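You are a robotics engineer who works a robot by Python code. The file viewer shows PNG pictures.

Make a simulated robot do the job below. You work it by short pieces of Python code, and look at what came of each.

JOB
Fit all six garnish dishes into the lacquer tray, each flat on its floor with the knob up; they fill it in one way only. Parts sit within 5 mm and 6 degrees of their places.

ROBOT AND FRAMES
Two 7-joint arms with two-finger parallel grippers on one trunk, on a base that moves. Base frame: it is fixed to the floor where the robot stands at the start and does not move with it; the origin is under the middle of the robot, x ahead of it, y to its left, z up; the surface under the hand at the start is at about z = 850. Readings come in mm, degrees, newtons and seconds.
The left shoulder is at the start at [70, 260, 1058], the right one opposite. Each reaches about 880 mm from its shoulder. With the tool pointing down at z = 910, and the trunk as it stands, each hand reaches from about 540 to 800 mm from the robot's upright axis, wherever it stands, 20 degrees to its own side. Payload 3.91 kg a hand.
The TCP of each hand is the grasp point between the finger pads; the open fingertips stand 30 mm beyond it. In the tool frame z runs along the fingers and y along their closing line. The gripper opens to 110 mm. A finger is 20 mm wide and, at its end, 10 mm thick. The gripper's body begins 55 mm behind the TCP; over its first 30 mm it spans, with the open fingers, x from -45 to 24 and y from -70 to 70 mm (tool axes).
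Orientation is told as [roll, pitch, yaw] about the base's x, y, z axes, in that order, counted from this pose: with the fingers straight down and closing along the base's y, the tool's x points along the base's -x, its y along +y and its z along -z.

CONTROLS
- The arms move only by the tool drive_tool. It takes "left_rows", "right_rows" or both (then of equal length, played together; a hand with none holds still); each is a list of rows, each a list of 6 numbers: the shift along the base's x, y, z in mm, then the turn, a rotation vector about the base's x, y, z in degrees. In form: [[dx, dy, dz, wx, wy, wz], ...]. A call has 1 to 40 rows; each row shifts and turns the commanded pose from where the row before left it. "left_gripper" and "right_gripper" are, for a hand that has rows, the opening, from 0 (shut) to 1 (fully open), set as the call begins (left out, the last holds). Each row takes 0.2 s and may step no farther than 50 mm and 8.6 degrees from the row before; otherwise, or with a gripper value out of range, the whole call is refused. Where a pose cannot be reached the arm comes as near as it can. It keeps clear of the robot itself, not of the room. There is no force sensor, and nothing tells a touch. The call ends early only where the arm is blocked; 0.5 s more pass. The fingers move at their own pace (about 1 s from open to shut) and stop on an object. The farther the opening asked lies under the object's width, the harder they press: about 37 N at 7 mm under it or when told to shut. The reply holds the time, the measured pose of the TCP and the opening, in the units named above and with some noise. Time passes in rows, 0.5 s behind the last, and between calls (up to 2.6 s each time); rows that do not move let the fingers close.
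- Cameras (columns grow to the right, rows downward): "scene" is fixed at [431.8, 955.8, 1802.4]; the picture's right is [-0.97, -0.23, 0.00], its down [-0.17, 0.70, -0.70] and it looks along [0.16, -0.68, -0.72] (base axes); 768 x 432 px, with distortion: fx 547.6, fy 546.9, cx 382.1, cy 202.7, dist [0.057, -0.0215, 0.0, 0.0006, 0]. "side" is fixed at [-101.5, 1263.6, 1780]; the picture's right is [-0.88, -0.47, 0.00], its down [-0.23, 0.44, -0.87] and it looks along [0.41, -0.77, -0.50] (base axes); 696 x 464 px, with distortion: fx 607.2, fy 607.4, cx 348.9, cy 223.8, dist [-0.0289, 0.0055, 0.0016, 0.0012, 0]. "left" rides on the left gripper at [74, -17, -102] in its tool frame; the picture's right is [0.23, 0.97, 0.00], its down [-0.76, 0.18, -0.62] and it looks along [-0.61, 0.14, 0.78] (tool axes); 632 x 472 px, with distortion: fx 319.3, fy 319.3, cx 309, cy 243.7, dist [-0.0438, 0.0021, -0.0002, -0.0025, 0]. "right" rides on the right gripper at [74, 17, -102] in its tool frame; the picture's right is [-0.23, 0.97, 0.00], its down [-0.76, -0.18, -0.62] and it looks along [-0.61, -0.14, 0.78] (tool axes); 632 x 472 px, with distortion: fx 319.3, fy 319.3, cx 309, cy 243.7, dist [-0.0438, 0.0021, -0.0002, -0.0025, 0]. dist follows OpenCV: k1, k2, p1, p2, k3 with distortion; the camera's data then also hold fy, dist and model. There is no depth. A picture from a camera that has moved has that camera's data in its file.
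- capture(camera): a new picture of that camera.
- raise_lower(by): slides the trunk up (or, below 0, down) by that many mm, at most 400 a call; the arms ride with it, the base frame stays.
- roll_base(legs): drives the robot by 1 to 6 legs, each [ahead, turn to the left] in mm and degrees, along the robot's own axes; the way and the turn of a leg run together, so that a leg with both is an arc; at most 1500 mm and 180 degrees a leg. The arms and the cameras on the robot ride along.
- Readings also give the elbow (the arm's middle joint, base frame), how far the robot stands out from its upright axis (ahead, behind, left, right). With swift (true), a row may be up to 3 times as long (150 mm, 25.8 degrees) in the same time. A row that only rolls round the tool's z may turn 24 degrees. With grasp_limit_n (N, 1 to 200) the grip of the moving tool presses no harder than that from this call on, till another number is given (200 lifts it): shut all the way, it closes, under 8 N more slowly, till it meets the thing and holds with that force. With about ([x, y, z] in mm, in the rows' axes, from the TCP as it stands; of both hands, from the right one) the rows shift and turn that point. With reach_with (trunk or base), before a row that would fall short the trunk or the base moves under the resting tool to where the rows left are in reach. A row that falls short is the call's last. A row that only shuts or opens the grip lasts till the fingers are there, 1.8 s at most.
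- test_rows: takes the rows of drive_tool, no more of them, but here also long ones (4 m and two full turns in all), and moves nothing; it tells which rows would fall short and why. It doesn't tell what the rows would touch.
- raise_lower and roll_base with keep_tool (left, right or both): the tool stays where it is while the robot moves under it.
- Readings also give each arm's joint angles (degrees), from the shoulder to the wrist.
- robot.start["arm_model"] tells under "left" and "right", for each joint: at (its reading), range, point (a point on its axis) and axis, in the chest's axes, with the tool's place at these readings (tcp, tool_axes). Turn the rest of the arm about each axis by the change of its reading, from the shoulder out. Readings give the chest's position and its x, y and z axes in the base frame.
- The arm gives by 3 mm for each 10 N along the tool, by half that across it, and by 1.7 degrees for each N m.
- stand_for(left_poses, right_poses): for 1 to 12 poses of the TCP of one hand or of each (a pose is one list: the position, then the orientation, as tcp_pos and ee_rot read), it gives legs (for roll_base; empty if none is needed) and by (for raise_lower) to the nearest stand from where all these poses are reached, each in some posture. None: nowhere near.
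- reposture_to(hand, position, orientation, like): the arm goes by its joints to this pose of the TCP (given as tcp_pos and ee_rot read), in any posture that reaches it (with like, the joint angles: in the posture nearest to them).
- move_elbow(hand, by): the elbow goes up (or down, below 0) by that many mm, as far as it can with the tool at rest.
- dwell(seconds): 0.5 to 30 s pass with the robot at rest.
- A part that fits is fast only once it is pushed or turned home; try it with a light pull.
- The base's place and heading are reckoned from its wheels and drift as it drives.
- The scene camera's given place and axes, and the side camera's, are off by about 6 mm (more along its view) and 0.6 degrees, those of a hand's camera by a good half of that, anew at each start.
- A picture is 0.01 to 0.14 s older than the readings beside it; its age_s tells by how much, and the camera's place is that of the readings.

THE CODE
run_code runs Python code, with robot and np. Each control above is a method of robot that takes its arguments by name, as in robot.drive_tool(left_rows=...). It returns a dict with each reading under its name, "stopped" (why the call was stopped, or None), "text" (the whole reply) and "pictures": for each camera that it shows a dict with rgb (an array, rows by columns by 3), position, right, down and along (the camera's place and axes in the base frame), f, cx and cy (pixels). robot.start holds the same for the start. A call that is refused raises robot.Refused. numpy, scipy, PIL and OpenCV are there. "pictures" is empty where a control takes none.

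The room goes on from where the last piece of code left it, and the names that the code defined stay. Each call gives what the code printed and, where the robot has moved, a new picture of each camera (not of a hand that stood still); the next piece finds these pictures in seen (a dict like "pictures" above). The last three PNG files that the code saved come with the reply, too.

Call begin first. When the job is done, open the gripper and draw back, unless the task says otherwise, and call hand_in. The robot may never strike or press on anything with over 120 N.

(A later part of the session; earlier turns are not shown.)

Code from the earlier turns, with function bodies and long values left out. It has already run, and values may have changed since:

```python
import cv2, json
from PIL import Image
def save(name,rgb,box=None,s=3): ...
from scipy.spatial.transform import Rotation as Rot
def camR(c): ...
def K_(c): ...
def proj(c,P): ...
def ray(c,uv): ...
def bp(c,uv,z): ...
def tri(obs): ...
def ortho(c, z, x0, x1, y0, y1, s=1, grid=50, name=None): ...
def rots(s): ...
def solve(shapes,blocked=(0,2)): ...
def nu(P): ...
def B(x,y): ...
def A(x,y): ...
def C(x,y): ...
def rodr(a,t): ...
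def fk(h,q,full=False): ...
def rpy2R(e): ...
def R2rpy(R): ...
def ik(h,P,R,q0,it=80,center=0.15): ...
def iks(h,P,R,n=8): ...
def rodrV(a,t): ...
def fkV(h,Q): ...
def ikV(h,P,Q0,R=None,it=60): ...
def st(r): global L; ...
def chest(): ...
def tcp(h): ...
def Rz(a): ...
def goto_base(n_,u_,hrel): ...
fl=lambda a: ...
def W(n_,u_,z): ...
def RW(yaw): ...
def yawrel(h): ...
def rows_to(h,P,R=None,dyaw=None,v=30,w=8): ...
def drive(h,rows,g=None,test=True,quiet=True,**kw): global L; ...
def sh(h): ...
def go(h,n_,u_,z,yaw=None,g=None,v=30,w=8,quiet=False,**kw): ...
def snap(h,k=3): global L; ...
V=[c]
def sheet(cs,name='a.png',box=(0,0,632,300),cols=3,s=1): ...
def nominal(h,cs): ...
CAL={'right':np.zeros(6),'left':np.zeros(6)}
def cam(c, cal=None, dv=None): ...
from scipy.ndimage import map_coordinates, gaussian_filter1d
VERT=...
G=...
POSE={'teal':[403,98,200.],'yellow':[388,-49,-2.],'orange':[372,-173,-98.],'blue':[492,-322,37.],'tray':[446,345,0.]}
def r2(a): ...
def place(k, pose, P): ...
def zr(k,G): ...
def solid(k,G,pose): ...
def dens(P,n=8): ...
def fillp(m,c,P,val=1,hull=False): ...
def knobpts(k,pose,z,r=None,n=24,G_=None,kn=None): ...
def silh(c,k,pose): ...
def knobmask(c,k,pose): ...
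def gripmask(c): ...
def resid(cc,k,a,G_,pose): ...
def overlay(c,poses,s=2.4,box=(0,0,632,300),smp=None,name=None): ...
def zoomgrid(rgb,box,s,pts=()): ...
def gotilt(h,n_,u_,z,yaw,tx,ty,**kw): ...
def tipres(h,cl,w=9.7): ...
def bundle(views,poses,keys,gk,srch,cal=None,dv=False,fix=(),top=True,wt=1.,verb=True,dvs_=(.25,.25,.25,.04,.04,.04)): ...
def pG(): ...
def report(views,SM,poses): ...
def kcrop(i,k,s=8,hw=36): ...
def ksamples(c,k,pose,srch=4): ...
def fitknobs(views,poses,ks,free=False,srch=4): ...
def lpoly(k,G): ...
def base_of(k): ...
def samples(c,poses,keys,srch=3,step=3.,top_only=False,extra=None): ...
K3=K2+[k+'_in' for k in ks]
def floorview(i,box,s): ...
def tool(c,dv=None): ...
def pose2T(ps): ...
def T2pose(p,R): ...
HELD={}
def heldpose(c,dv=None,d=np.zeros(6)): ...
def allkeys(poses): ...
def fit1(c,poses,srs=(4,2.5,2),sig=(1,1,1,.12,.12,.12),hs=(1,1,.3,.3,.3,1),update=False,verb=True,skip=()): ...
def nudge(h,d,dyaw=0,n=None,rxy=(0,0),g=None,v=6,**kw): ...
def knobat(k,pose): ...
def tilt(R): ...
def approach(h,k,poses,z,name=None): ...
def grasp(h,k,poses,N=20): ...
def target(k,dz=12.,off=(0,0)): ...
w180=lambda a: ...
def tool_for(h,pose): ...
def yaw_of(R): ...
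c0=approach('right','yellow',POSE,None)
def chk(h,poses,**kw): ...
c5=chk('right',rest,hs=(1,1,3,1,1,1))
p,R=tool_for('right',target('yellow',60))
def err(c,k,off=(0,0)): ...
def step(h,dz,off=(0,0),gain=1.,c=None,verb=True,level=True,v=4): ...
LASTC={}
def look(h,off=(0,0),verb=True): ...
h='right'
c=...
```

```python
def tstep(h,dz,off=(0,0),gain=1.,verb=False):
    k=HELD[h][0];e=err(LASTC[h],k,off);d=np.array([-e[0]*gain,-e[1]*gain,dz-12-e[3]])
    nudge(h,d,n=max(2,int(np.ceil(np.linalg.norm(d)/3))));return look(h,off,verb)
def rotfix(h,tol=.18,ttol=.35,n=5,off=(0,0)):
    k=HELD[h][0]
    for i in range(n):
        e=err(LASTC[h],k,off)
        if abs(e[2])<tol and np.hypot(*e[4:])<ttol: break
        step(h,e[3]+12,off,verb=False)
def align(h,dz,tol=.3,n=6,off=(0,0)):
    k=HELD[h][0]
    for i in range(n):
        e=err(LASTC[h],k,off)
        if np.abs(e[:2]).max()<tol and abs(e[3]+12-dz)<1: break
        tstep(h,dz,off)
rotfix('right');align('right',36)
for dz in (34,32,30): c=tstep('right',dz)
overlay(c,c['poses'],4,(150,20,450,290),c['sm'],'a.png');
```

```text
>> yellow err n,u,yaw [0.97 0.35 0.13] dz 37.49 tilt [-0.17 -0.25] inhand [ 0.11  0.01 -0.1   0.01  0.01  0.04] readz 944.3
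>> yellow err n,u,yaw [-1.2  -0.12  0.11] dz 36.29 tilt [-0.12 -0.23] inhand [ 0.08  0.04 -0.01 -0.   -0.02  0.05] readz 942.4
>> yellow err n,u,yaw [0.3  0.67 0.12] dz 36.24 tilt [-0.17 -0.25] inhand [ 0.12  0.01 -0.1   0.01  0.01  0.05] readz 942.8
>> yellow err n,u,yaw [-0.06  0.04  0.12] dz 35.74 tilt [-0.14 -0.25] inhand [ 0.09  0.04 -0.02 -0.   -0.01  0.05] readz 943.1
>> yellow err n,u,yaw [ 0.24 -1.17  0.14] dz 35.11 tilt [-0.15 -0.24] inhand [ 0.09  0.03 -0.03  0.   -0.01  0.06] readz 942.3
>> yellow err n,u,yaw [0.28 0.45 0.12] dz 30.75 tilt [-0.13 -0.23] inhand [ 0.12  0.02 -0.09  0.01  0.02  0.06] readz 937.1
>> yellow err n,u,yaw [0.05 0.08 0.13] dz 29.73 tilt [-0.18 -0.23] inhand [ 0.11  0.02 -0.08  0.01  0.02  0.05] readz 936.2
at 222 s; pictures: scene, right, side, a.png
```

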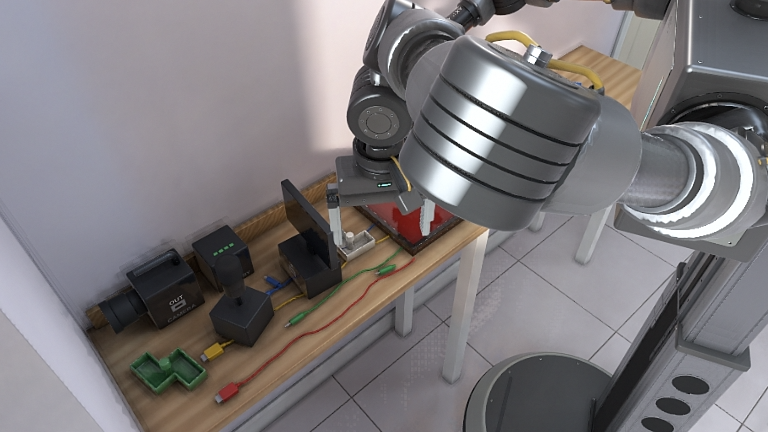

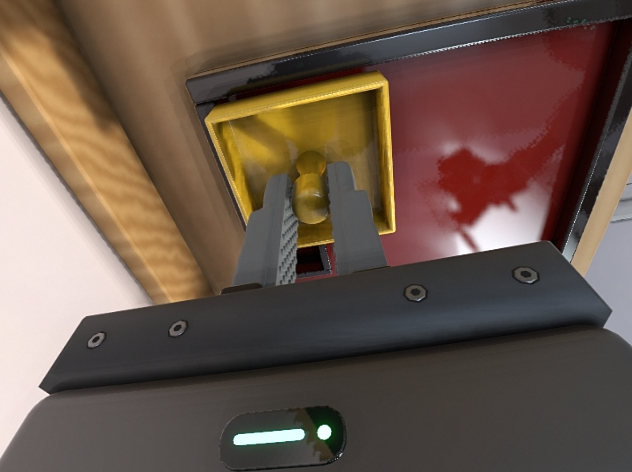

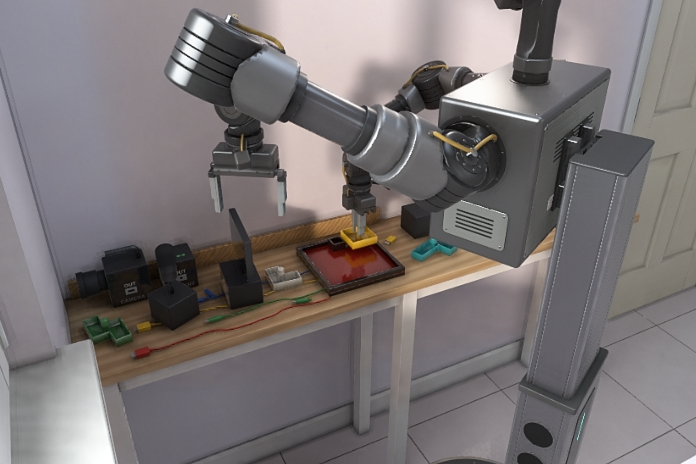

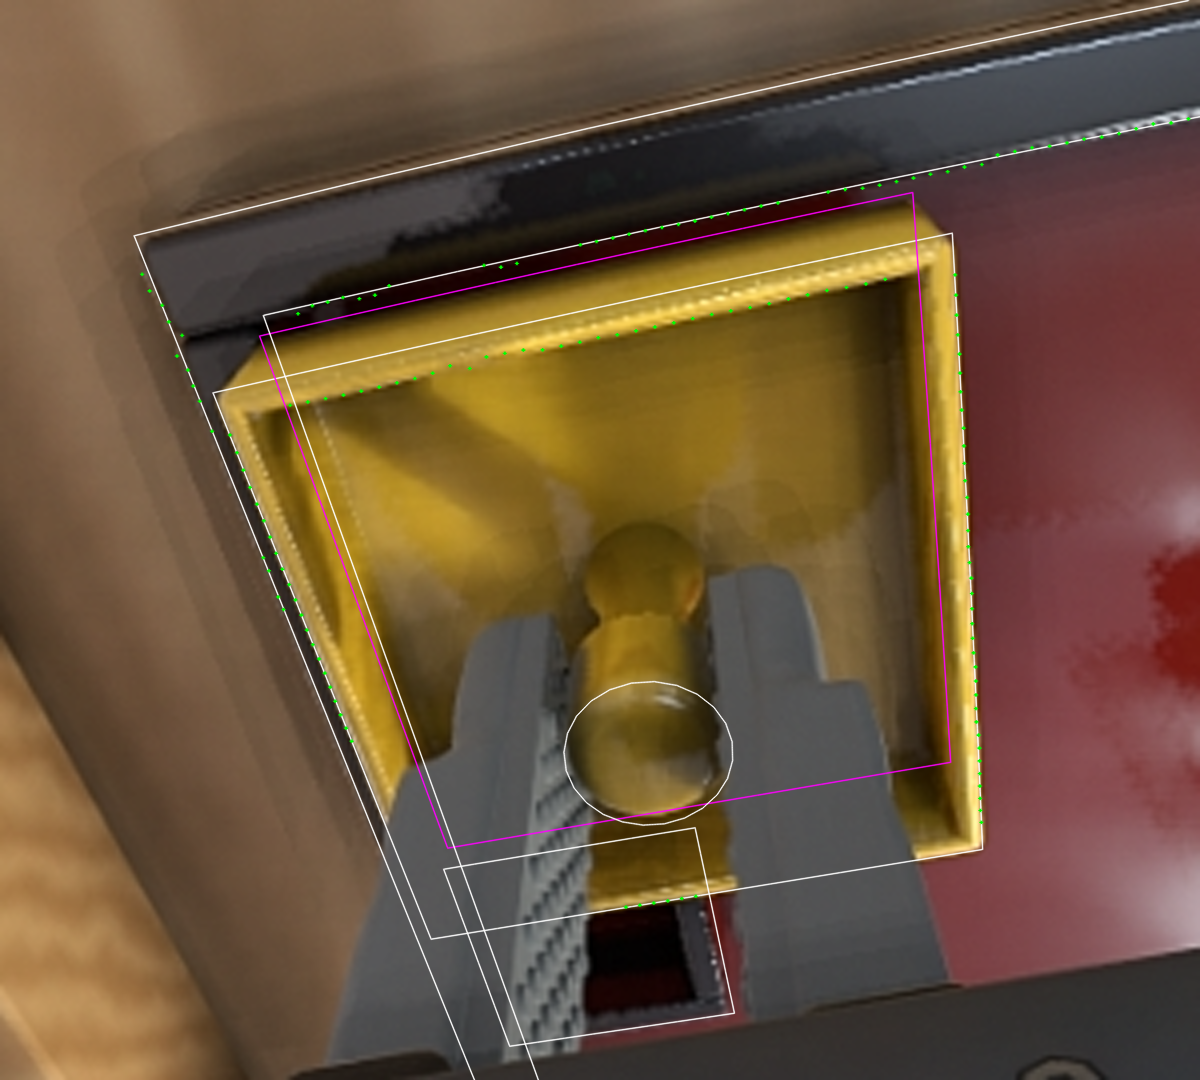

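```python
def descend(h,levels,gain=.4,off=(0,0)):
    k=HELD[h][0]
    for dz in levels:
        d0=LASTC[h]['d'].copy();c=tstep(h,dz,off,gain);e=err(c,k,off)
        if e[3]+12>dz+2 or np.abs(c['d']-d0)[3:5].max()>.6 or abs(c['d'][2]-d0[2])>.6: print('CONTACT?');return False
    return True
descend('right',(27,24,22,20,17,14));c=LASTC['right']
overlay(c,c['poses'],4,(150,20,450,290),c['sm'],'a.png');
```

```text
>> yellow err n,u,yaw [-0.52 -0.04  0.17] dz 27.35 tilt [-0.19 -0.26] inhand [ 0.12  0.02 -0.08  0.01  0.02  0.06] readz 933.9
>> yellow err n,u,yaw [-0.28 -0.31  0.16] dz 23.52 tilt [-0.18 -0.25] inhand [ 0.11  0.02 -0.08  0.01  0.02  0.06] readz 929.3
>> yellow err n,u,yaw [-0.01 -0.16  0.14] dz 21.94 tilt [-0.17 -0.22] inhand [ 0.12  0.02 -0.08  0.01  0.02  0.07] readz 928.6
>> yellow err n,u,yaw [ 0.1  -0.    0.15] dz 20.38 tilt [-0.12 -0.25] inhand [ 0.11  0.02 -0.08  0.01 -0.    0.07] readz 927.8
>> yellow err n,u,yaw [0.48 0.35 0.16] dz 16.93 tilt [-0.19 -0.25] inhand [ 0.12  0.02 -0.07  0.01  0.01  0.07] readz 924.1
>> yellow err n,u,yaw [-0.2   0.14  0.17] dz 13.15 tilt [-0.19 -0.24] inhand [ 0.11  0.02 -0.07  0.01  0.01  0.08] readz 919.5
at 232 s; pictures: scene, right, side, a.png
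```

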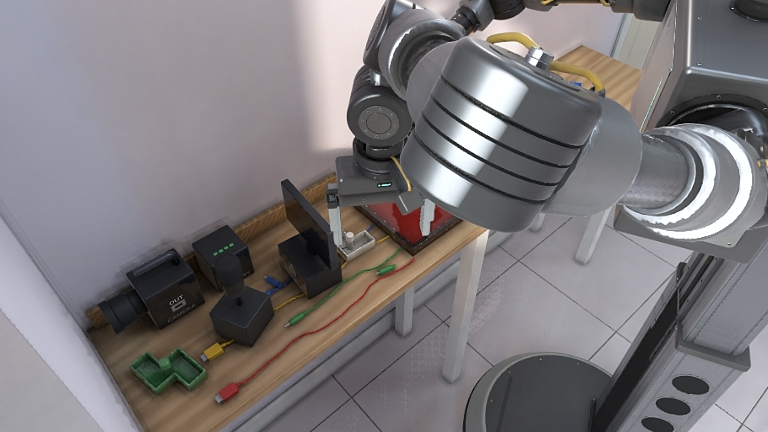

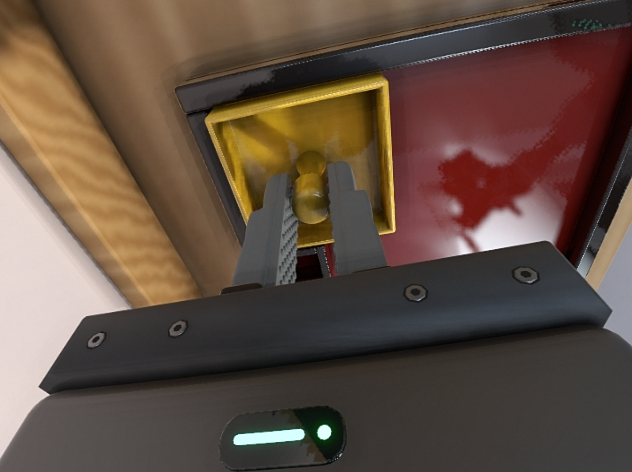

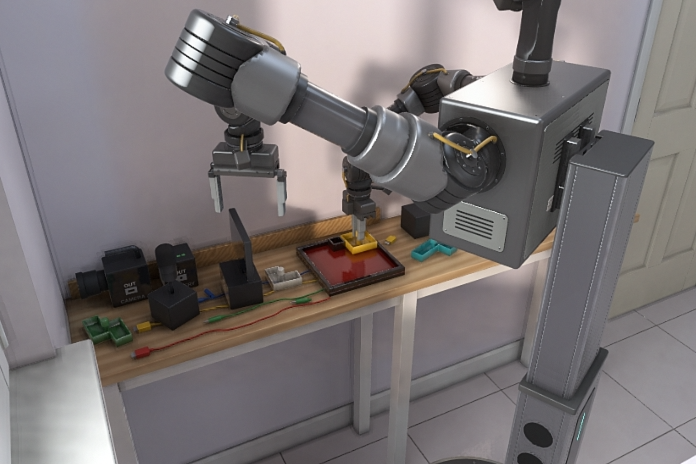

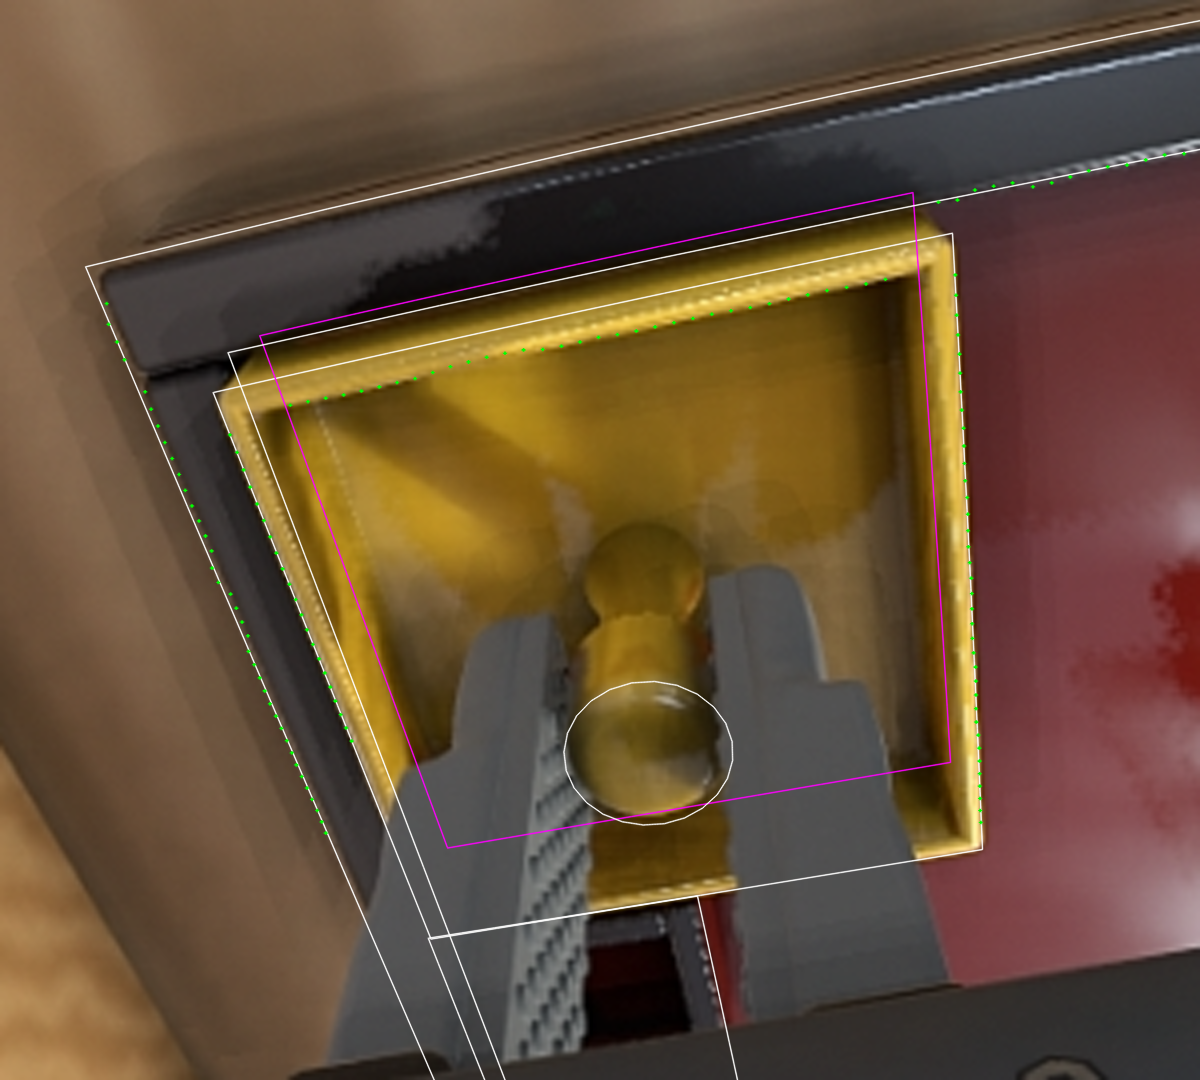

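```python
def seat(h,n=5,off=(0,0),s=1.2):
    k=HELD[h][0];z0=err(LASTC[h],k)[3];tot=0
    for i in range(n):
        e=err(LASTC[h],k,off);nudge(h,[-e[0]*.3,-e[1]*.3,-s],n=2);tot+=s;c=look(h,off,False);lag=err(c,k)[3]-(z0-tot)
        print('     lag %.2f'%lag)
        if lag>1.7: break
seat('right',5)
```

```text
>> yellow err n,u,yaw [0.12 0.06 0.17] dz 12.44 tilt [-0.19 -0.23] inhand [ 0.11  0.02 -0.06  0.01  0.01  0.08] readz 919.0
     lag 0.49
>> yellow err n,u,yaw [0.09 0.08 0.16] dz 11.87 tilt [-0.07 -0.22] inhand [ 0.11  0.03 -0.05  0.   -0.01  0.09] readz 918.5
     lag 1.12
>> yellow err n,u,yaw [0.03 0.06 0.17] dz 11.95 tilt [-0.16 -0.22] inhand [ 0.1   0.04 -0.04  0.   -0.01  0.08] readz 918.5
     lag 2.41
at 237 s; pictures: scene, side
```

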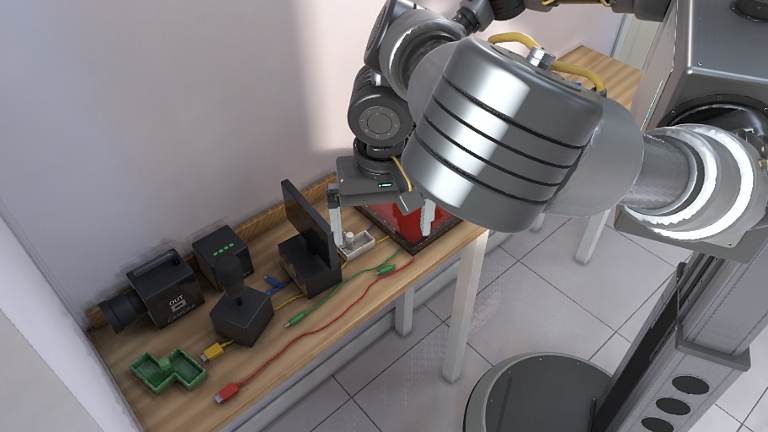

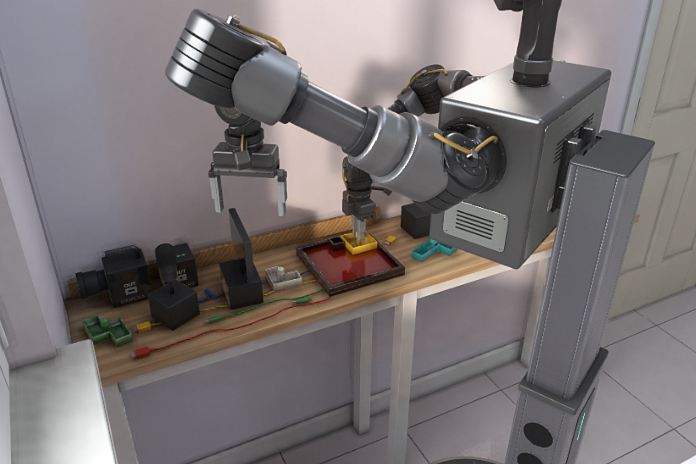

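```python
def release(h,up=1.3,g=.29):
    k=HELD[h][0];pose=LASTC[h]['poses'][k].copy()
    if up: nudge(h,[0,0,up],n=2)
    drive(h,[[0.]*6]*3,g);sh(h);del HELD[h]
    POSE[k]=np.r_[pose[:3],12.]
    nudge(h,[0,0,24],v=4);nudge(h,[0,0,60],v=15,g=.6)
def survey(h,views,ks,name='a.png',tilt_=False,free_tray=False):
    cs=[]
    for a in views:
        if a is not None: go(h,*a,g=1.,quiet=True)
        cs.append(snap(h,2))
    ps={k:(np.r_[v,0,0] if tilt_ and k in ks and len(v)==4 else np.array(v)) for k,v in POSE.items()}
    for sr in(4,2): SM=bundle(cs,ps,allkeys(ps),[],sr,dv=True,fix=[k for k in ps if k not in ks and not(free_tray and k=='tray')],dvs_=(.8,.8,.8,.1,.1,.1))
    if free_tray: print('tray',ps['tray'],'moved',ps['tray']-POSE['tray']);POSE['tray']=ps['tray']
    for k in ks:
        e=ps[k]-target(k)[:len(ps[k])];e[2]=w180(e[2]);print(k,'pose',ps[k],'vs place',e);POSE[k]=ps[k][:4] if len(ps[k])>3 else ps[k]
    print([c['dv'][:3] for c in cs])
    sheet([overlay(c,ps,1.5,smp=sm) for c,sm in zip(cs,SM)],name,box=(0,0,948,450),cols=2)
    return cs,SM,ps
release('right')
cs,SM,ps=survey('right',[(480,290,1000,92),(470,320,1010,170)],['yellow'],tilt_=True)
```

```text
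right nu [506.5 286.1 917.7] rp [0.1, 0.1] yaw 92.4 g 31.7 q [  79.   17. -116.   76.  -60.   -4.   85.] elb [ 479.1   88.8 1306.2]
n 519 median|e| 0.24 px rms 1.25
n 498 median|e| 0.21 px rms 0.64
yellow pose [505.98 285.96   1.15  12.9   -0.52  -0.03] vs place [-0.12 -0.68  0.35  0.9  -0.52 -0.03]
[array([-0.54,  0.3 ,  0.28]), array([ 0.3 ,  0.93, -1.04])]
at 247 s; pictures: scene, right, side, a.png
```

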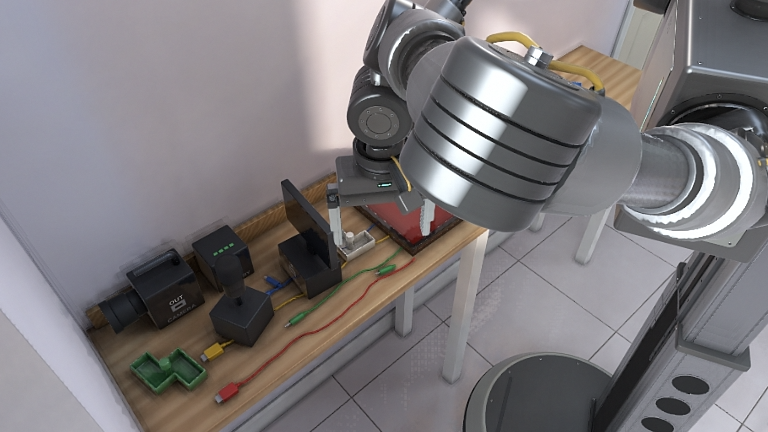

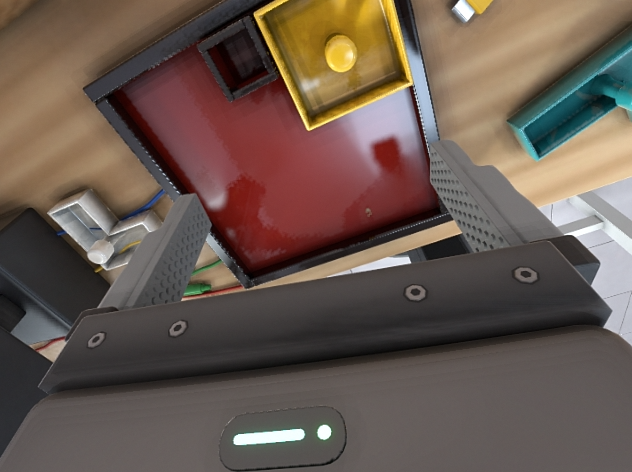

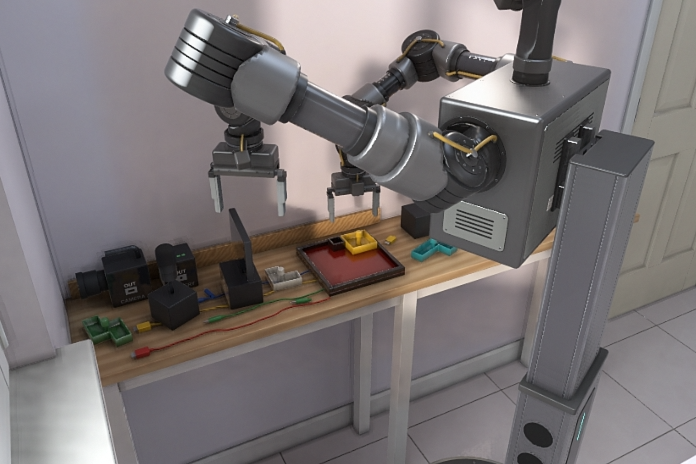

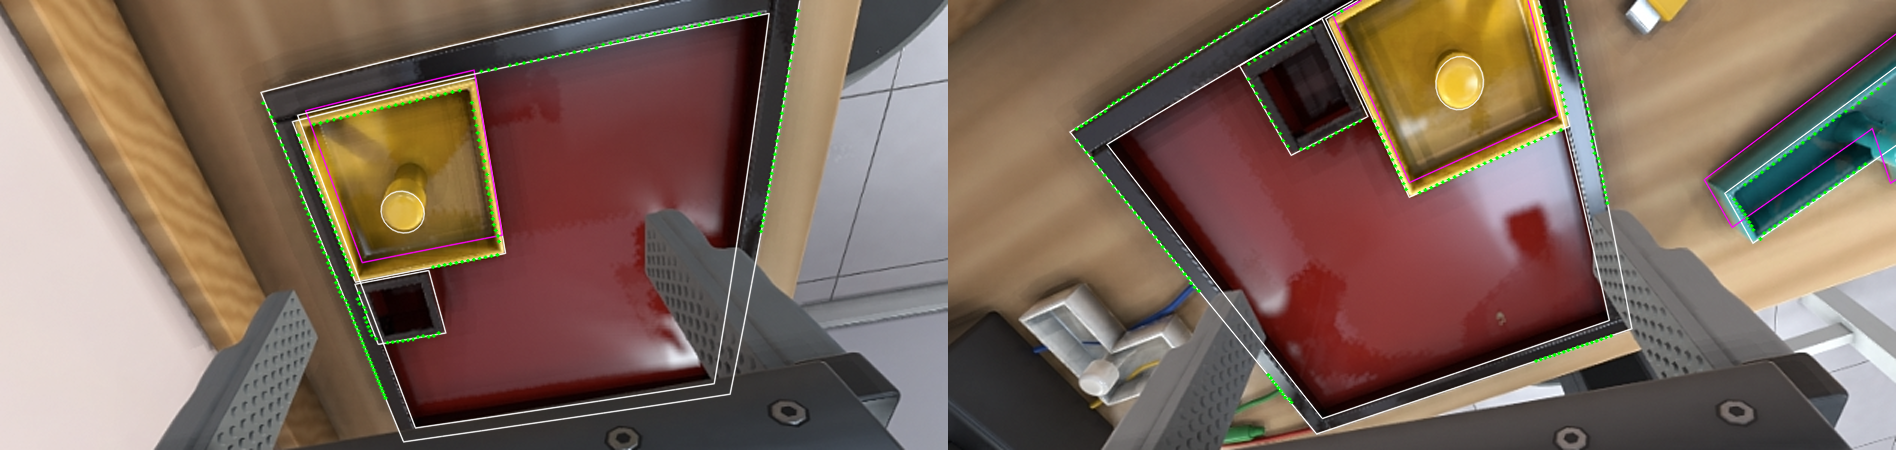

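```python
print(bp(cam(cs[1],dv=cs[1]['dv']),(368,212),862),bp(cam(V[5],dv=V[5]['dv']),(326,210),862))
POSE['yellow']=np.r_[POSE['yellow'][:2]+[0,.3],1.05,12.2]
def yawrel(h):
    y=L[h+'_ee_rot'][2]+35.2
    return (y+40)%360-40 if h=='right' else -((-y+40)%360-40)
def pick(h,k,yaw,zs=990,N=30):
    global c0
    kn=knobat(k,POSE[k]);p=nu(tcp(h)[0])
    if p[2]<zs-5: go(h,p[0],p[1],zs,quiet=True)
    go(h,kn[0],kn[1],zs,yaw,g=.33);go(h,kn[0],kn[1],942,yaw,v=15)
    approach(h,k,POSE,906.5)
    for i in range(3):
        c0=approach(h,k,POSE,None);p,R=tool(c0);e=np.r_[(kn-p-R[:,2]*20)[:2],906.6-p[2]]
        if np.abs(e).max()<.9 or i==2: break
        nudge(h,e*.7,n=2)
    c1=grasp(h,k,POSE,N=N);del POSE[k]
    nudge(h,[0,0,3],n=3);c2=chk(h,POSE,hs=(1,1,3,1,1,1))
    if abs(c2['d'][2])>1: raise RuntimeError('slips')
    nudge(h,[0,0,10],n=4);c3=chk(h,POSE,hs=(1,1,.4,.5,.5,1),update=True)
    sheet([overlay(c,c['poses'],2.2,(150,0,470,290),c['sm']) for c in (c0,c1,c3)],'a.png',(0,0,704,638))
pick('right','orange',-9)
```

```text
[[365.95 305.32 862.  ]] [[361.51 318.8  862.  ]]
right nu [ 365.6 -171.1  988.6] rp [-0.3, -0.1] yaw -8.7 g 35.7 q [  83.   98. -120.  127.  -58.  -21.  149.] elb [ 271.6 -352.2 1378.6]
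right nu [ 363.7 -171.6  942.5] rp [-0.1, 0.2] yaw -9.1 g 35.7 q [  77.   92. -127.  121.  -44.  -22.  146.] elb [ 299.7 -331.9 1371.3]
 dv [ 0.27  0.01 -0.13  0.02  0.01 -0.07] inhand  
   orange[0:0.1(23) 2:0.0(36) 5:-0.0(4) 7:-0.6(4)] orange_in[0:-0.1(6) 5:0.2(53)]
 true tcp [ 363.88 -171.69  942.82] knob - grip point [0.39 0.25] tilt fix [-0.05 -0.21]
right nu [ 362.8 -172.7  905.7] rp [0.1, -0.4] yaw -9.1 g 35.7 q [  71.   87. -130.  116.  -34.  -23.  144.] elb [ 323.7 -318.8 1357.6]
 dv [ 0.94  1.1   0.48  0.03  0.   -0.05] inhand  
   orange[0:-0.0(18) 2:-0.0(35)] orange_in[0:0.1(5) 5:0.1(53)]
 true tcp [ 363.91 -171.6   906.23] knob - grip point [0.12 0.15] tilt fix [-0.06  0.41]
right nu [ 363.8 -171.7  907.3] rp [0.1, -0.4] yaw -9.1 g 16.9 q [  71.   87. -130.  116.  -34.  -23.  144.] elb [ 326.9 -317.7 1358.9]
 dv [ 0. -0. -0. -0. -0.  0.] inhand [-0.44  0.85 -0.64  0.02 -0.17 -0.07] 
   orange[0:-0.1(28) 2:-0.1(36)] orange_in[5:0.0(53)]
[ 372.01 -173.06  -98.87    0.17    0.17   -0.05] [-8.08 -0.12 37.3 ]
 dv [ 0. -0. -0.  0. -0.  0.] inhand [ 0.   -0.04 -0.18 -0.14 -0.32 -0.03] 
   orange[0:0.0(28) 2:0.0(36)] orange_in[5:0.0(53)]
   orange [ 372.38 -173.21  -98.84    0.95    0.5     0.09] g 16.9
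 dv [-0. -0. -0. -0. -0.  0.] inhand [-0.02  0.02 -0.08 -0.02 -0.21  0.02] 
   orange[0:-0.0(28) 2:0.0(36)] orange_in[5:0.0(53)]
   orange [ 373.32 -173.74  -98.89    9.73    0.28   -0.03] g 16.9
at 264 s; pictures: scene, right, side
```

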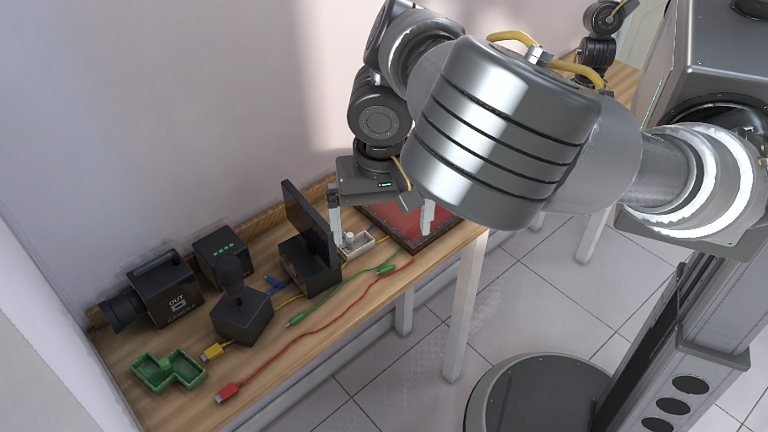

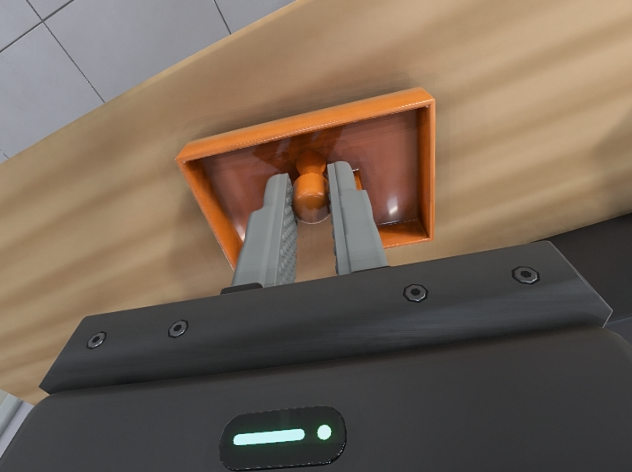

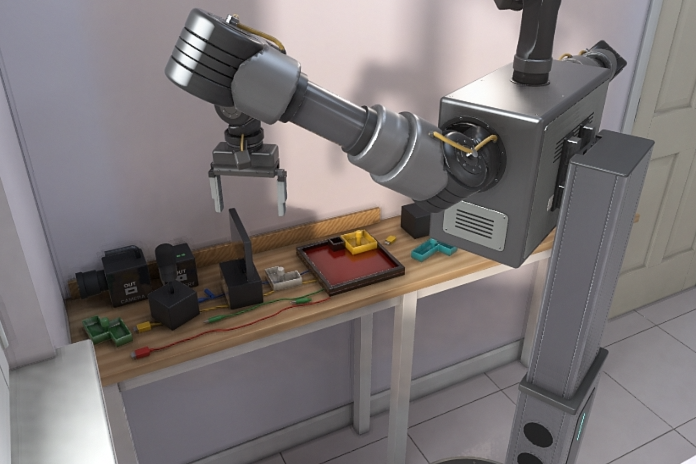

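```python
def lift_to(h,dz):
    c=snap(h,1);cur=heldpose(c,np.zeros(6))[3];nudge(h,[0,0,dz-cur],v=7)
def above(h,k,dz=66,via=()):
    p,R=tool_for(h,target(k,dz));y=yaw_of(R);y=(y+40)%360-40 if h=='right' else -((-y+40)%360-40)
    for a in via:
        go(h,a[0],a[1],p[2],a[2] if len(a)>2 else None,v=15,w=5)
        if L[h+'_grip_width']<12: raise RuntimeError('grip lost')
    go(h,p[0],p[1],p[2],y,v=15,w=5);return look(h)
lift_to('right',66);c=chk('right',POSE)
c=above('right','orange',66,[(380,100,80)])
c=step('right',41);rotfix('right')
c=LASTC['right'];overlay(c,c['poses'],3,(60,0,560,300),c['sm'],'a.png');
```

```text
dv [-0.07 -0.05 -0.   -0.    0.   -0.  ] inhand [ 0.25  0.09  0.12  0.03  0.03 -0.26] 
   orange[0:0.1(28) 2:0.0(36)] orange_in[5:-0.0(53)]
   orange [ 373.17 -173.01  -98.63   67.86    0.24   -0.06] g 16.9
right nu [379.9 101.1 973.7] rp [0.0, 0.2] yaw 79.8 g 16.9 q [  78.   46. -112.  128.  -70.  -25.  117.] elb [ 479.8  -95.1 1316.8]
right nu [405.6 274.1 975.4] rp [-0.1, 0.2] yaw 91.0 g 16.9 q [  82.   20. -111.  104.  -69.  -13.  109.] elb [ 488.1   72.5 1331.2]
 dv [ 0.54 -0.49  0.07  0.02 -0.09  0.08] inhand [-0.08 -0.67  0.5  -0.08  0.01 -0.03] 
   tray[0:0.2(65) 2:-0.0(11)] trayin[1:-0.3(52)] cup[0:0.0(16) 3:-0.2(12)] yellow[0:-0.2(36)] yellow_in[1:0.1(33)] orange[0:0.4(29) 2:0.2(36)] orange_in[5:0.0(52)]
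>> orange err n,u,yaw [0.59 0.49 0.42] dz 67.74 tilt [-0.22 -0.24] inhand [-0.08 -0.67  0.5  -0.08  0.01 -0.03] readz 975.3
 dv [-0.23 -0.43 -1.6   0.    0.01  0.09] inhand [-0.08 -0.63  0.5  -0.07  0.02 -0.01] 
   tray[0:1.8(12) 2:-0.1(10)] trayin[1:-0.2(51)] cup[0:0.5(5)] yellow[0:-0.1(36) 3:1.3(12)] yellow_in[1:0.1(33)] orange[0:0.3(29) 2:0.3(36)] orange_in[5:0.0(52)]
>> orange err n,u,yaw [-1.55  0.4   0.01] dz 38.14 tilt [-0.14 -0.15] inhand [-0.08 -0.63  0.5  -0.07  0.02 -0.01] readz 947.3
at 278 s; pictures: scene, right, side, a.png
```

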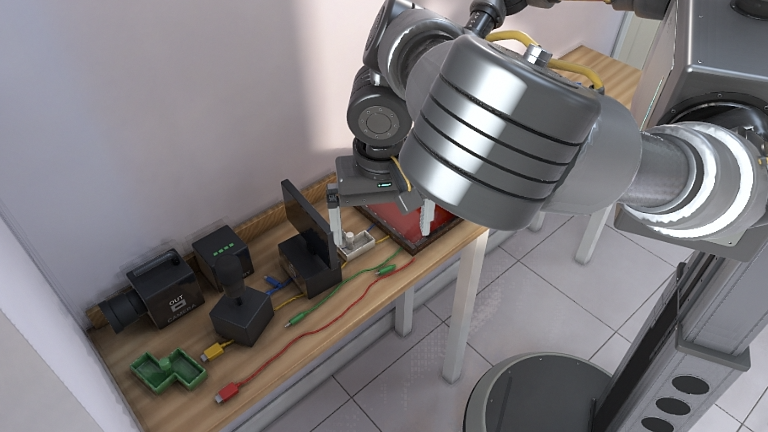

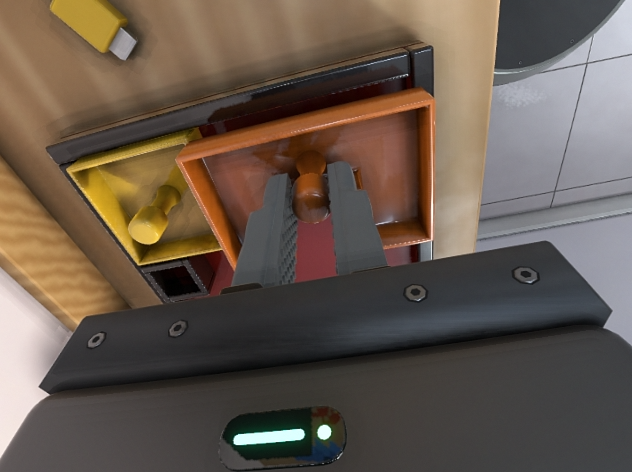

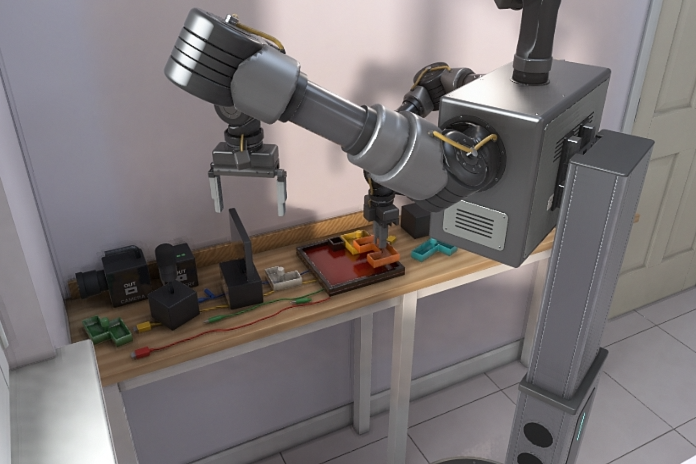

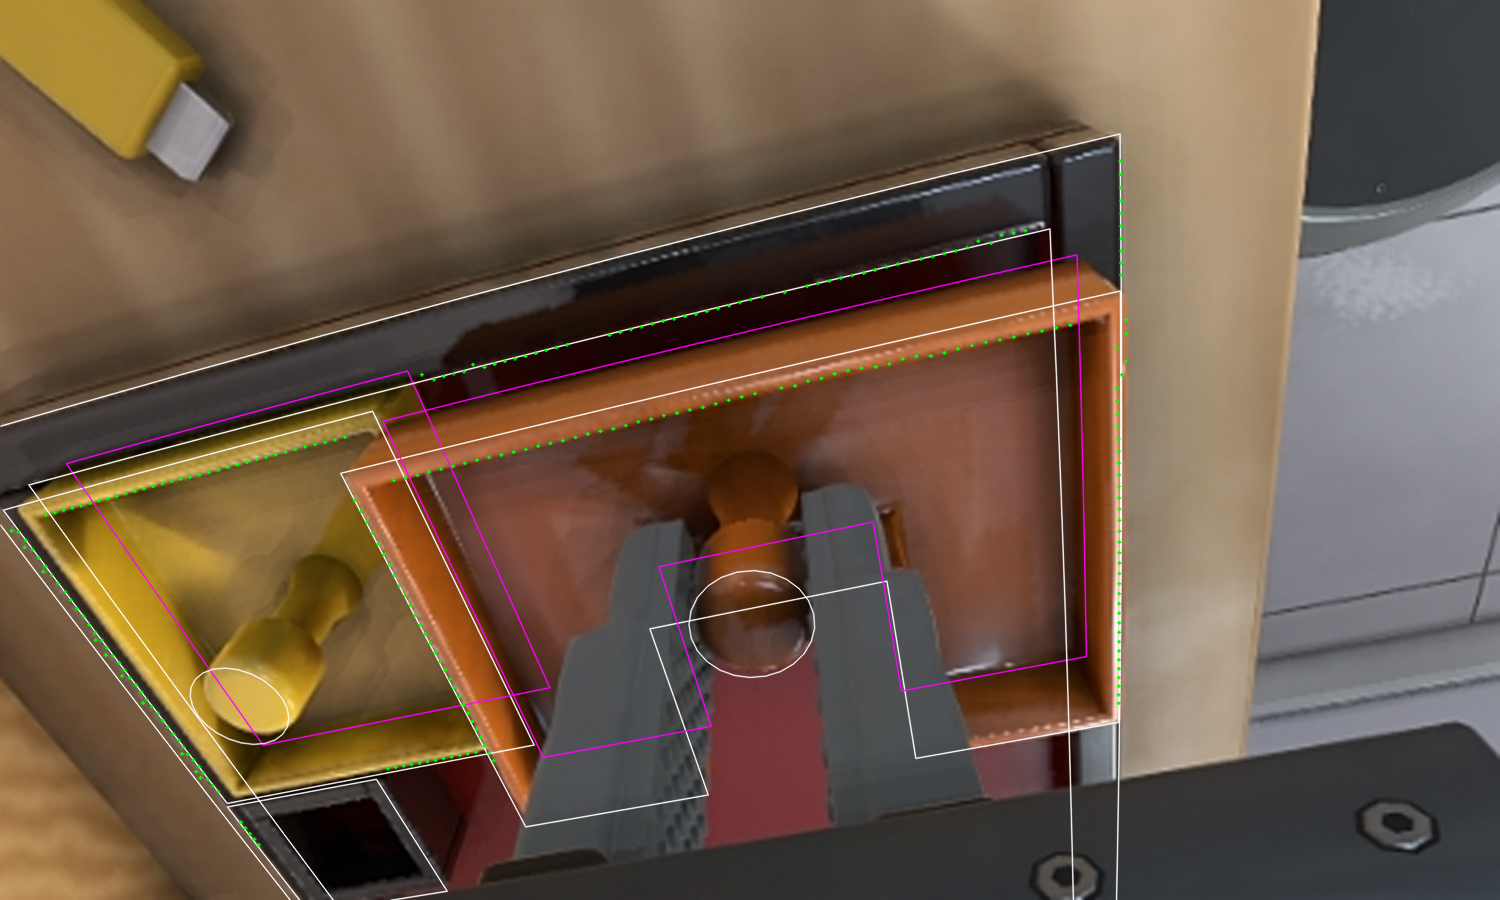

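```python
def like(k,p):
    R_,G_,B_=p[...,0],p[...,1],p[...,2];I=p.max(-1)+8
    if k=='orange': return ((R_-G_)/I>.24)&((G_-B_)/I>.07)
    if k=='yellow': return ((G_-B_)/I>.30)&((R_-G_)/I<.33)
    if k=='teal': return ((G_-R_)/I>.12)&((B_-R_)/I>.10)&((B_-G_)/I<.15)
    if k=='blue': return ((B_-R_)/I>.16)&((B_-G_)/I>.12)
    if k=='green': return ((G_-R_)/I>.10)&((G_-B_)/I>.10)
    if k=='white': return (I>100)&((R_-B_)/I<.17)&((B_-R_)/I<.1)&(abs(R_-G_)/I<.1)
    return (R_-B_<np.maximum(20,.12*I))&(G_-R_<14)
def samples(c,poses,keys,srch=3,step=3.,top_only=False,extra=None):
    cc=cam(c,dv=c.get('dv'));gm=gripmask(c);out=[]
    if extra is not None: gm=gm|extra
    sil={k:silh(cc,k,poses[k]) for k in poses if k!='tray'};km={k:knobmask(cc,k,poses[k]) for k in sil}
    if 'tray' in poses: sil['cup']=silh(cc,'cup',poses['tray'])
    top={k:solid(k,G,poses[base_of(k)])[1] for k in sil}
    tops={}
    for k in sil: m=np.zeros((472,632),np.uint8);fillp(m,cc,top[k]);tops[k]=m
    img=c['rgb'].astype(np.float32);o=np.arange(-srch-2.5,srch+2.51,.25);k3=np.ones((3,3),np.uint8)
    for k in keys:
        bk=base_of(k)
        if bk not in poses: continue
        pose=poses[bk];b,t=solid(k,G,pose);zk=t[:,2].mean()
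        occ=gm.copy()
        for ob in sil:
            if ob==k or ob==bk: continue
            zo=top[ob][:,2].mean()
            if zo>zk+2: occ|=sil[ob]
            elif zo>zk-6 and not k.endswith('_in'): occ|=tops[ob]
        for ob in km:
            if top[ob][:,2].mean()+25>zk: occ|=cv2.dilate(km[ob],k3)
        own=sil.get(k)
        for i in range(len(b)):
            j=(i+1)%len(b);d=t[j]-t[i];ln=np.linalg.norm(d);nr=np.array([-d[1],d[0],0])/ln
            facing=(cc['position']-t[i])@nr
            lvl=1 if facing<0 else 0
            if (top_only or k not in VERT) and lvl==0: continue
            A_,B_=(t[i],t[j]) if lvl else (b[i],b[j])
            s=np.arange(4,ln-3.9,step)/ln;P=A_+s[:,None]*(B_-A_)
            uv=proj(cc,P);tg_=proj(cc,P+d/ln)-uv;ok=uv[:,0]>-5000
            tg_/=np.linalg.norm(tg_,axis=1)[:,None]+1e-9;nn=np.c_[-tg_[:,1],tg_[:,0]]
            nn*=np.sign(((proj(cc,P+nr)-uv)*nn).sum(1))[:,None]
            for q in np.where(ok)[0]:
                ch=(uv[q]+np.array([-3,0,1.5,3])[:,None]*nn[q]).round().astype(int)
                if ch.min()<3 or ch[:,0].max()>628 or ch[:,1].max()>468 or occ[ch[:,1],ch[:,0]].any(): continue
                if own is not None and own[ch[3:,1],ch[3:,0]].any(): continue
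                pp=(uv[q]+o[:,None,None]*nn[q]+np.array([-2,-1,0,1,2])[None,:,None]*tg_[q]).astype(np.float32)
                pr=cv2.remap(img,pp[...,0],pp[...,1],cv2.INTER_CUBIC).mean(1)
                gv=gaussian_filter1d(pr,2.,axis=0,order=1)*4;gr=np.linalg.norm(gv,axis=1)
                pk=np.where((gr[1:-1]>gr[:-2])&(gr[1:-1]>=gr[2:])&(gr[1:-1]>8))[0]+1
                pk=pk[(pk>=10)&(pk<len(o)-10)];lk=like(bk,pr)
                if k.endswith('_in'): pk=[m for m in pk if lk[m-9:m-2].any() and gr[m]>.4*gr[8:-8].max()][-1:]
                elif k in VERT: pk=[m for m in pk if lk[m-9:m-2].any() and not lk[m+6:m+10].any()]
                else: pk=[m for m in pk if lk[m-9:m-5].all() and (not lk[m+4:m+8].any())]
                if not len(pk): continue
                gm_=max(gr[m] for m in pk);m=[m for m in pk if gr[m]>.5*gm_][-1];dd=(gr[m-1]-gr[m+1])/(2*(gr[m-1]-2*gr[m]+gr[m+1]))
                out.append((k,i,lvl,s[q],*(uv[q]+(o[m]+dd*.25)*nn[q]),*nn[q],min(1,gr[m]/30)*(1 if lvl else .4)))
    res={}
    for k in keys:
        a=np.array([x[1:] for x in out if x[0]==k])
        if len(a): res[k]=a
    return res
PV={'teal':POSE['teal'].copy(),'yellow':np.array([389.82,-48.65,-2.47]),'orange':np.array([372.39,-172.72,-98.99]),'blue':POSE['blue'].copy(),'tray':POSE['tray'].copy()}
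G0=dict(G);CAL0={k:v.copy() for k,v in CAL.items()}
for sr in (2.5,2):
    SM=bundle(V,PV,K3,['inset','th','h','tout','tz','tin','cupw','cupz'],sr,'right',dv=True,dvs_=(.7,.7,.7,.05,.05,.05));print(CAL['right'],tipres('right',CAL['right']).ravel());pG()
print(PV);report(V,SM,PV)
```

```text
n 4012 median|e| 0.14 px rms 0.46
[-1.91 -2.19 -3.47  0.16 -0.23  0.1 ] [ 1.3  -0.25  1.27  0.67 -1.56  0.26 -0.51  0.97]
{'pitch': 40.02, 'inset': 0.65, 'z0': 849.89, 'h': 21.9, 'tout': 112.25, 'tin': 100.05, 'tz': 873.31, 'cupw': 19.72, 'cupz': 884.08, 'cupn': 79.97, 'kz': 896.33, 'kr': 9.0, 'kb': 880.56, 'zf': 862.0, 'th': 3.12}
n 4000 median|e| 0.14 px rms 0.43
[-1.92 -2.18 -3.47  0.15 -0.23  0.1 ] [ 1.3  -0.24  1.27  0.68 -1.57  0.26 -0.52  0.96]
{'pitch': 40.02, 'inset': 0.65, 'z0': 849.89, 'h': 21.88, 'tout': 112.29, 'tin': 100.07, 'tz': 873.22, 'cupw': 19.7, 'cupz': 884.04, 'cupn': 79.97, 'kz': 896.33, 'kr': 9.0, 'kb': 880.56, 'zf': 862.0, 'th': 3.13}
{'teal': array([399.29,  99.35, 201.78]), 'yellow': array([389.79, -48.76,  -2.47]), 'orange': array([ 372.37, -172.77,  -99.05]), 'blue': array([ 494.53, -318.69,   36.17]), 'tray': array([445.27, 345.93,   0.77])}
0  teal[0.4, -0.1] tray[0.0, -0.0] trayin[0.1] teal_in[-1.2] [ 0.11  0.33  0.4   0.   -0.01  0.  ]
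1  tray[0.1, 0.1] trayin[-0.1] cup[-0.0] [-0.02 -0.63  0.99 -0.01 -0.   -0.  ]
2  tray[0.0, 0.1] trayin[0.0] cup[0.0] [-0.72  0.31  0.59  0.    0.01  0.  ]
3  tray[0.0, -0.0, 0.0, -0.0] trayin[0.0] cup[-0.0] [-0.07  0.33 -0.17  0.01 -0.   -0.02]
4  tray[0.0, -0.2, -0.0, -0.0] cup[-0.1, 0.1] [-0.03  0.82 -0.54  0.02 -0.    0.  ]
5  teal[0.9, 0.5] yellow[-0.2] tray[0.0, -0.0, -0.1] trayin[0.0] cup[0.3, 0.7] yellow_in[-0.1] teal_in[-0.5] [ 1.19 -0.26 -0.58  0.   -0.03  0.03]
6  tray[-0.3, 0.1, -0.1, 0.6] trayin[-0.1] cup[-0.3] [ 0.47 -0.28 -0.27 -0.02 -0.02 -0.02]
7  tray[0.0, 0.0, 0.1] trayin[-0.1] cup[-0.1] [ 0.06  0.12  0.25 -0.01 -0.   -0.01]
8  tray[0.0, 0.0, 0.0] cup[-0.5] [-0.25 -0.24  0.34 -0.01  0.02  0.03]
9  teal[-0.1, -0.1, 0.3] teal_in[0.1, -0.1, -0.0] [ 0.75 -0.49  0.09 -0.01 -0.01 -0.  ]
10  teal[0.1, 0.1, 0.1, -0.2] tray[-0.1] yellow_in[0.8] teal_in[-0.0, -0.0] [-0.38  0.41  0.53 -0.    0.01  0.01]
11  teal[0.0, 0.1] yellow[0.1, -0.1] orange[-0.4] yellow_in[0.1, -0.1] teal_in[-0.6] orange_in[0.1] [ 0.14 -0.28  0.35 -0.   -0.    0.01]
12  teal[-0.2, 0.1, 1.3] yellow[0.3, 0.0, 0.1] yellow_in[-0.0] teal_in[-0.1, -0.1] orange_in[-0.0] [ 0.66 -1.02 -0.26 -0.01 -0.01 -0.  ]
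13  yellow[-0.0, 0.0] orange[-0.0, -0.0, -1.8] yellow_in[] orange_in[-0.4, 0.1, 0.0, 0.0, 0.4] [-1.22  0.79 -0.39  0.01  0.01 -0.01]
14  orange[-0.9, -0.1] blue[-0.1, -0.2, 0.8, 0.0] blue_in[-0.1, 0.1] orange_in[-0.0] [-0.26 -0.18 -0.56 -0.01  0.    0.  ]
15  yellow[] orange[0.9, 0.1] blue[0.1, -0.1, 0.2, 0.0] yellow_in[-0.3] blue_in[-0.0, -0.0] orange_in[-0.2, 0.1, -0.3] [ 0.06  0.99  0.48  0.   -0.   -0.01]
16  blue[-0.0, -0.1] blue_in[0.1, -0.0, 0.0] [ 1.02  0.29 -0.19 -0.   -0.01 -0.01]
17  orange[0.3] blue[0.9, -0.1, -0.1, -0.0, -0.1] blue_in[0.0] orange_in[0.0] [ 0.04 -0.37  0.06  0.    0.   -0.  ]
18  orange[0.3, 0.0, -1.7, -1.7] blue[-0.0, 0.2] blue_in[-0.1] orange_in[0.0, -0.0] [-0.74 -0.48  0.54 -0.    0.    0.01]
19  yellow[-0.2, -0.1, -0.1] orange[0.0, -1.1] yellow_in[0.4] [ 0.36  0.54 -0.37 -0.   -0.   -0.01]
20  teal[-0.0, 0.1, -0.3, -0.2] teal_in[0.0, 0.1] [-0.87  0.38 -0.65 -0.    0.01 -0.  ]
21  teal[0.1, -0.0, 0.5] tray[0.4, -0.7] trayin[-0.2] teal_in[-0.1, -0.1] [ 0.55 -0.58 -0.08 -0.   -0.02 -0.01]
22  teal[-0.1, 0.1, -0.1] yellow[0.0] yellow_in[0.0] teal_in[0.0, 0.0] [ 0.43  0.3   0.19  0.   -0.    0.  ]
23  teal[0.1, 0.2, 0.1] teal_in[-0.1, 0.1, -0.1] [-0.31  0.42  0.58  0.01  0.    0.01]
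24  teal[0.0, -0.0, -0.0, -0.1, -0.1] teal_in[-0.0] [-0.34 -0.54 -0.2  -0.01  0.   -0.  ]
25  tray[-0.0, 0.0, -0.0] cup[-0.1] [-0.61 -0.68 -1.11 -0.02  0.01  0.  ]
at 278 s; pictures: none, as the robot has not moved
```

```python
G.update(G0);CAL['right']=(CAL0['right']+CAL['right'])/2;POSE['tray']=np.array([445.27,345.85,.79]);G['tout']=112.15;G['tz']=873.5;G['tin']=100.15
c=LASTC['right'];c['dv']=np.zeros(6);ps=fit1(c,POSE,srs=(3,2,1.5),sig=(.6,.6,.6,.03,.03,.03));print(err(c,'orange'))
Image.fromarray(np.hstack([overlay(c,ps,9,(385,30,455,170),c['sm']),overlay(c,ps,9,(150,110,220,250),c['sm']),overlay(c,ps,9,(40,125,110,265),c['sm'])])).save('a.png')
```

```text
dv [ 0.47 -0.82  0.52 -0.   -0.01  0.  ] inhand [ 0.1  -0.09 -0.05  0.01  0.02 -0.01] 
   tray[0:0.1(27) 2:-0.0(10)] trayin[1:-0.2(32)] yellow[0:-0.0(36) 3:0.1(12)] yellow_in[1:-0.0(33)] orange[0:-0.0(15) 2:-0.0(34)] orange_in[5:0.0(52)]
[-1.36 -0.24 -0.06 28.79 -0.15 -0.24]
at 278 s; pictures: a.png
```

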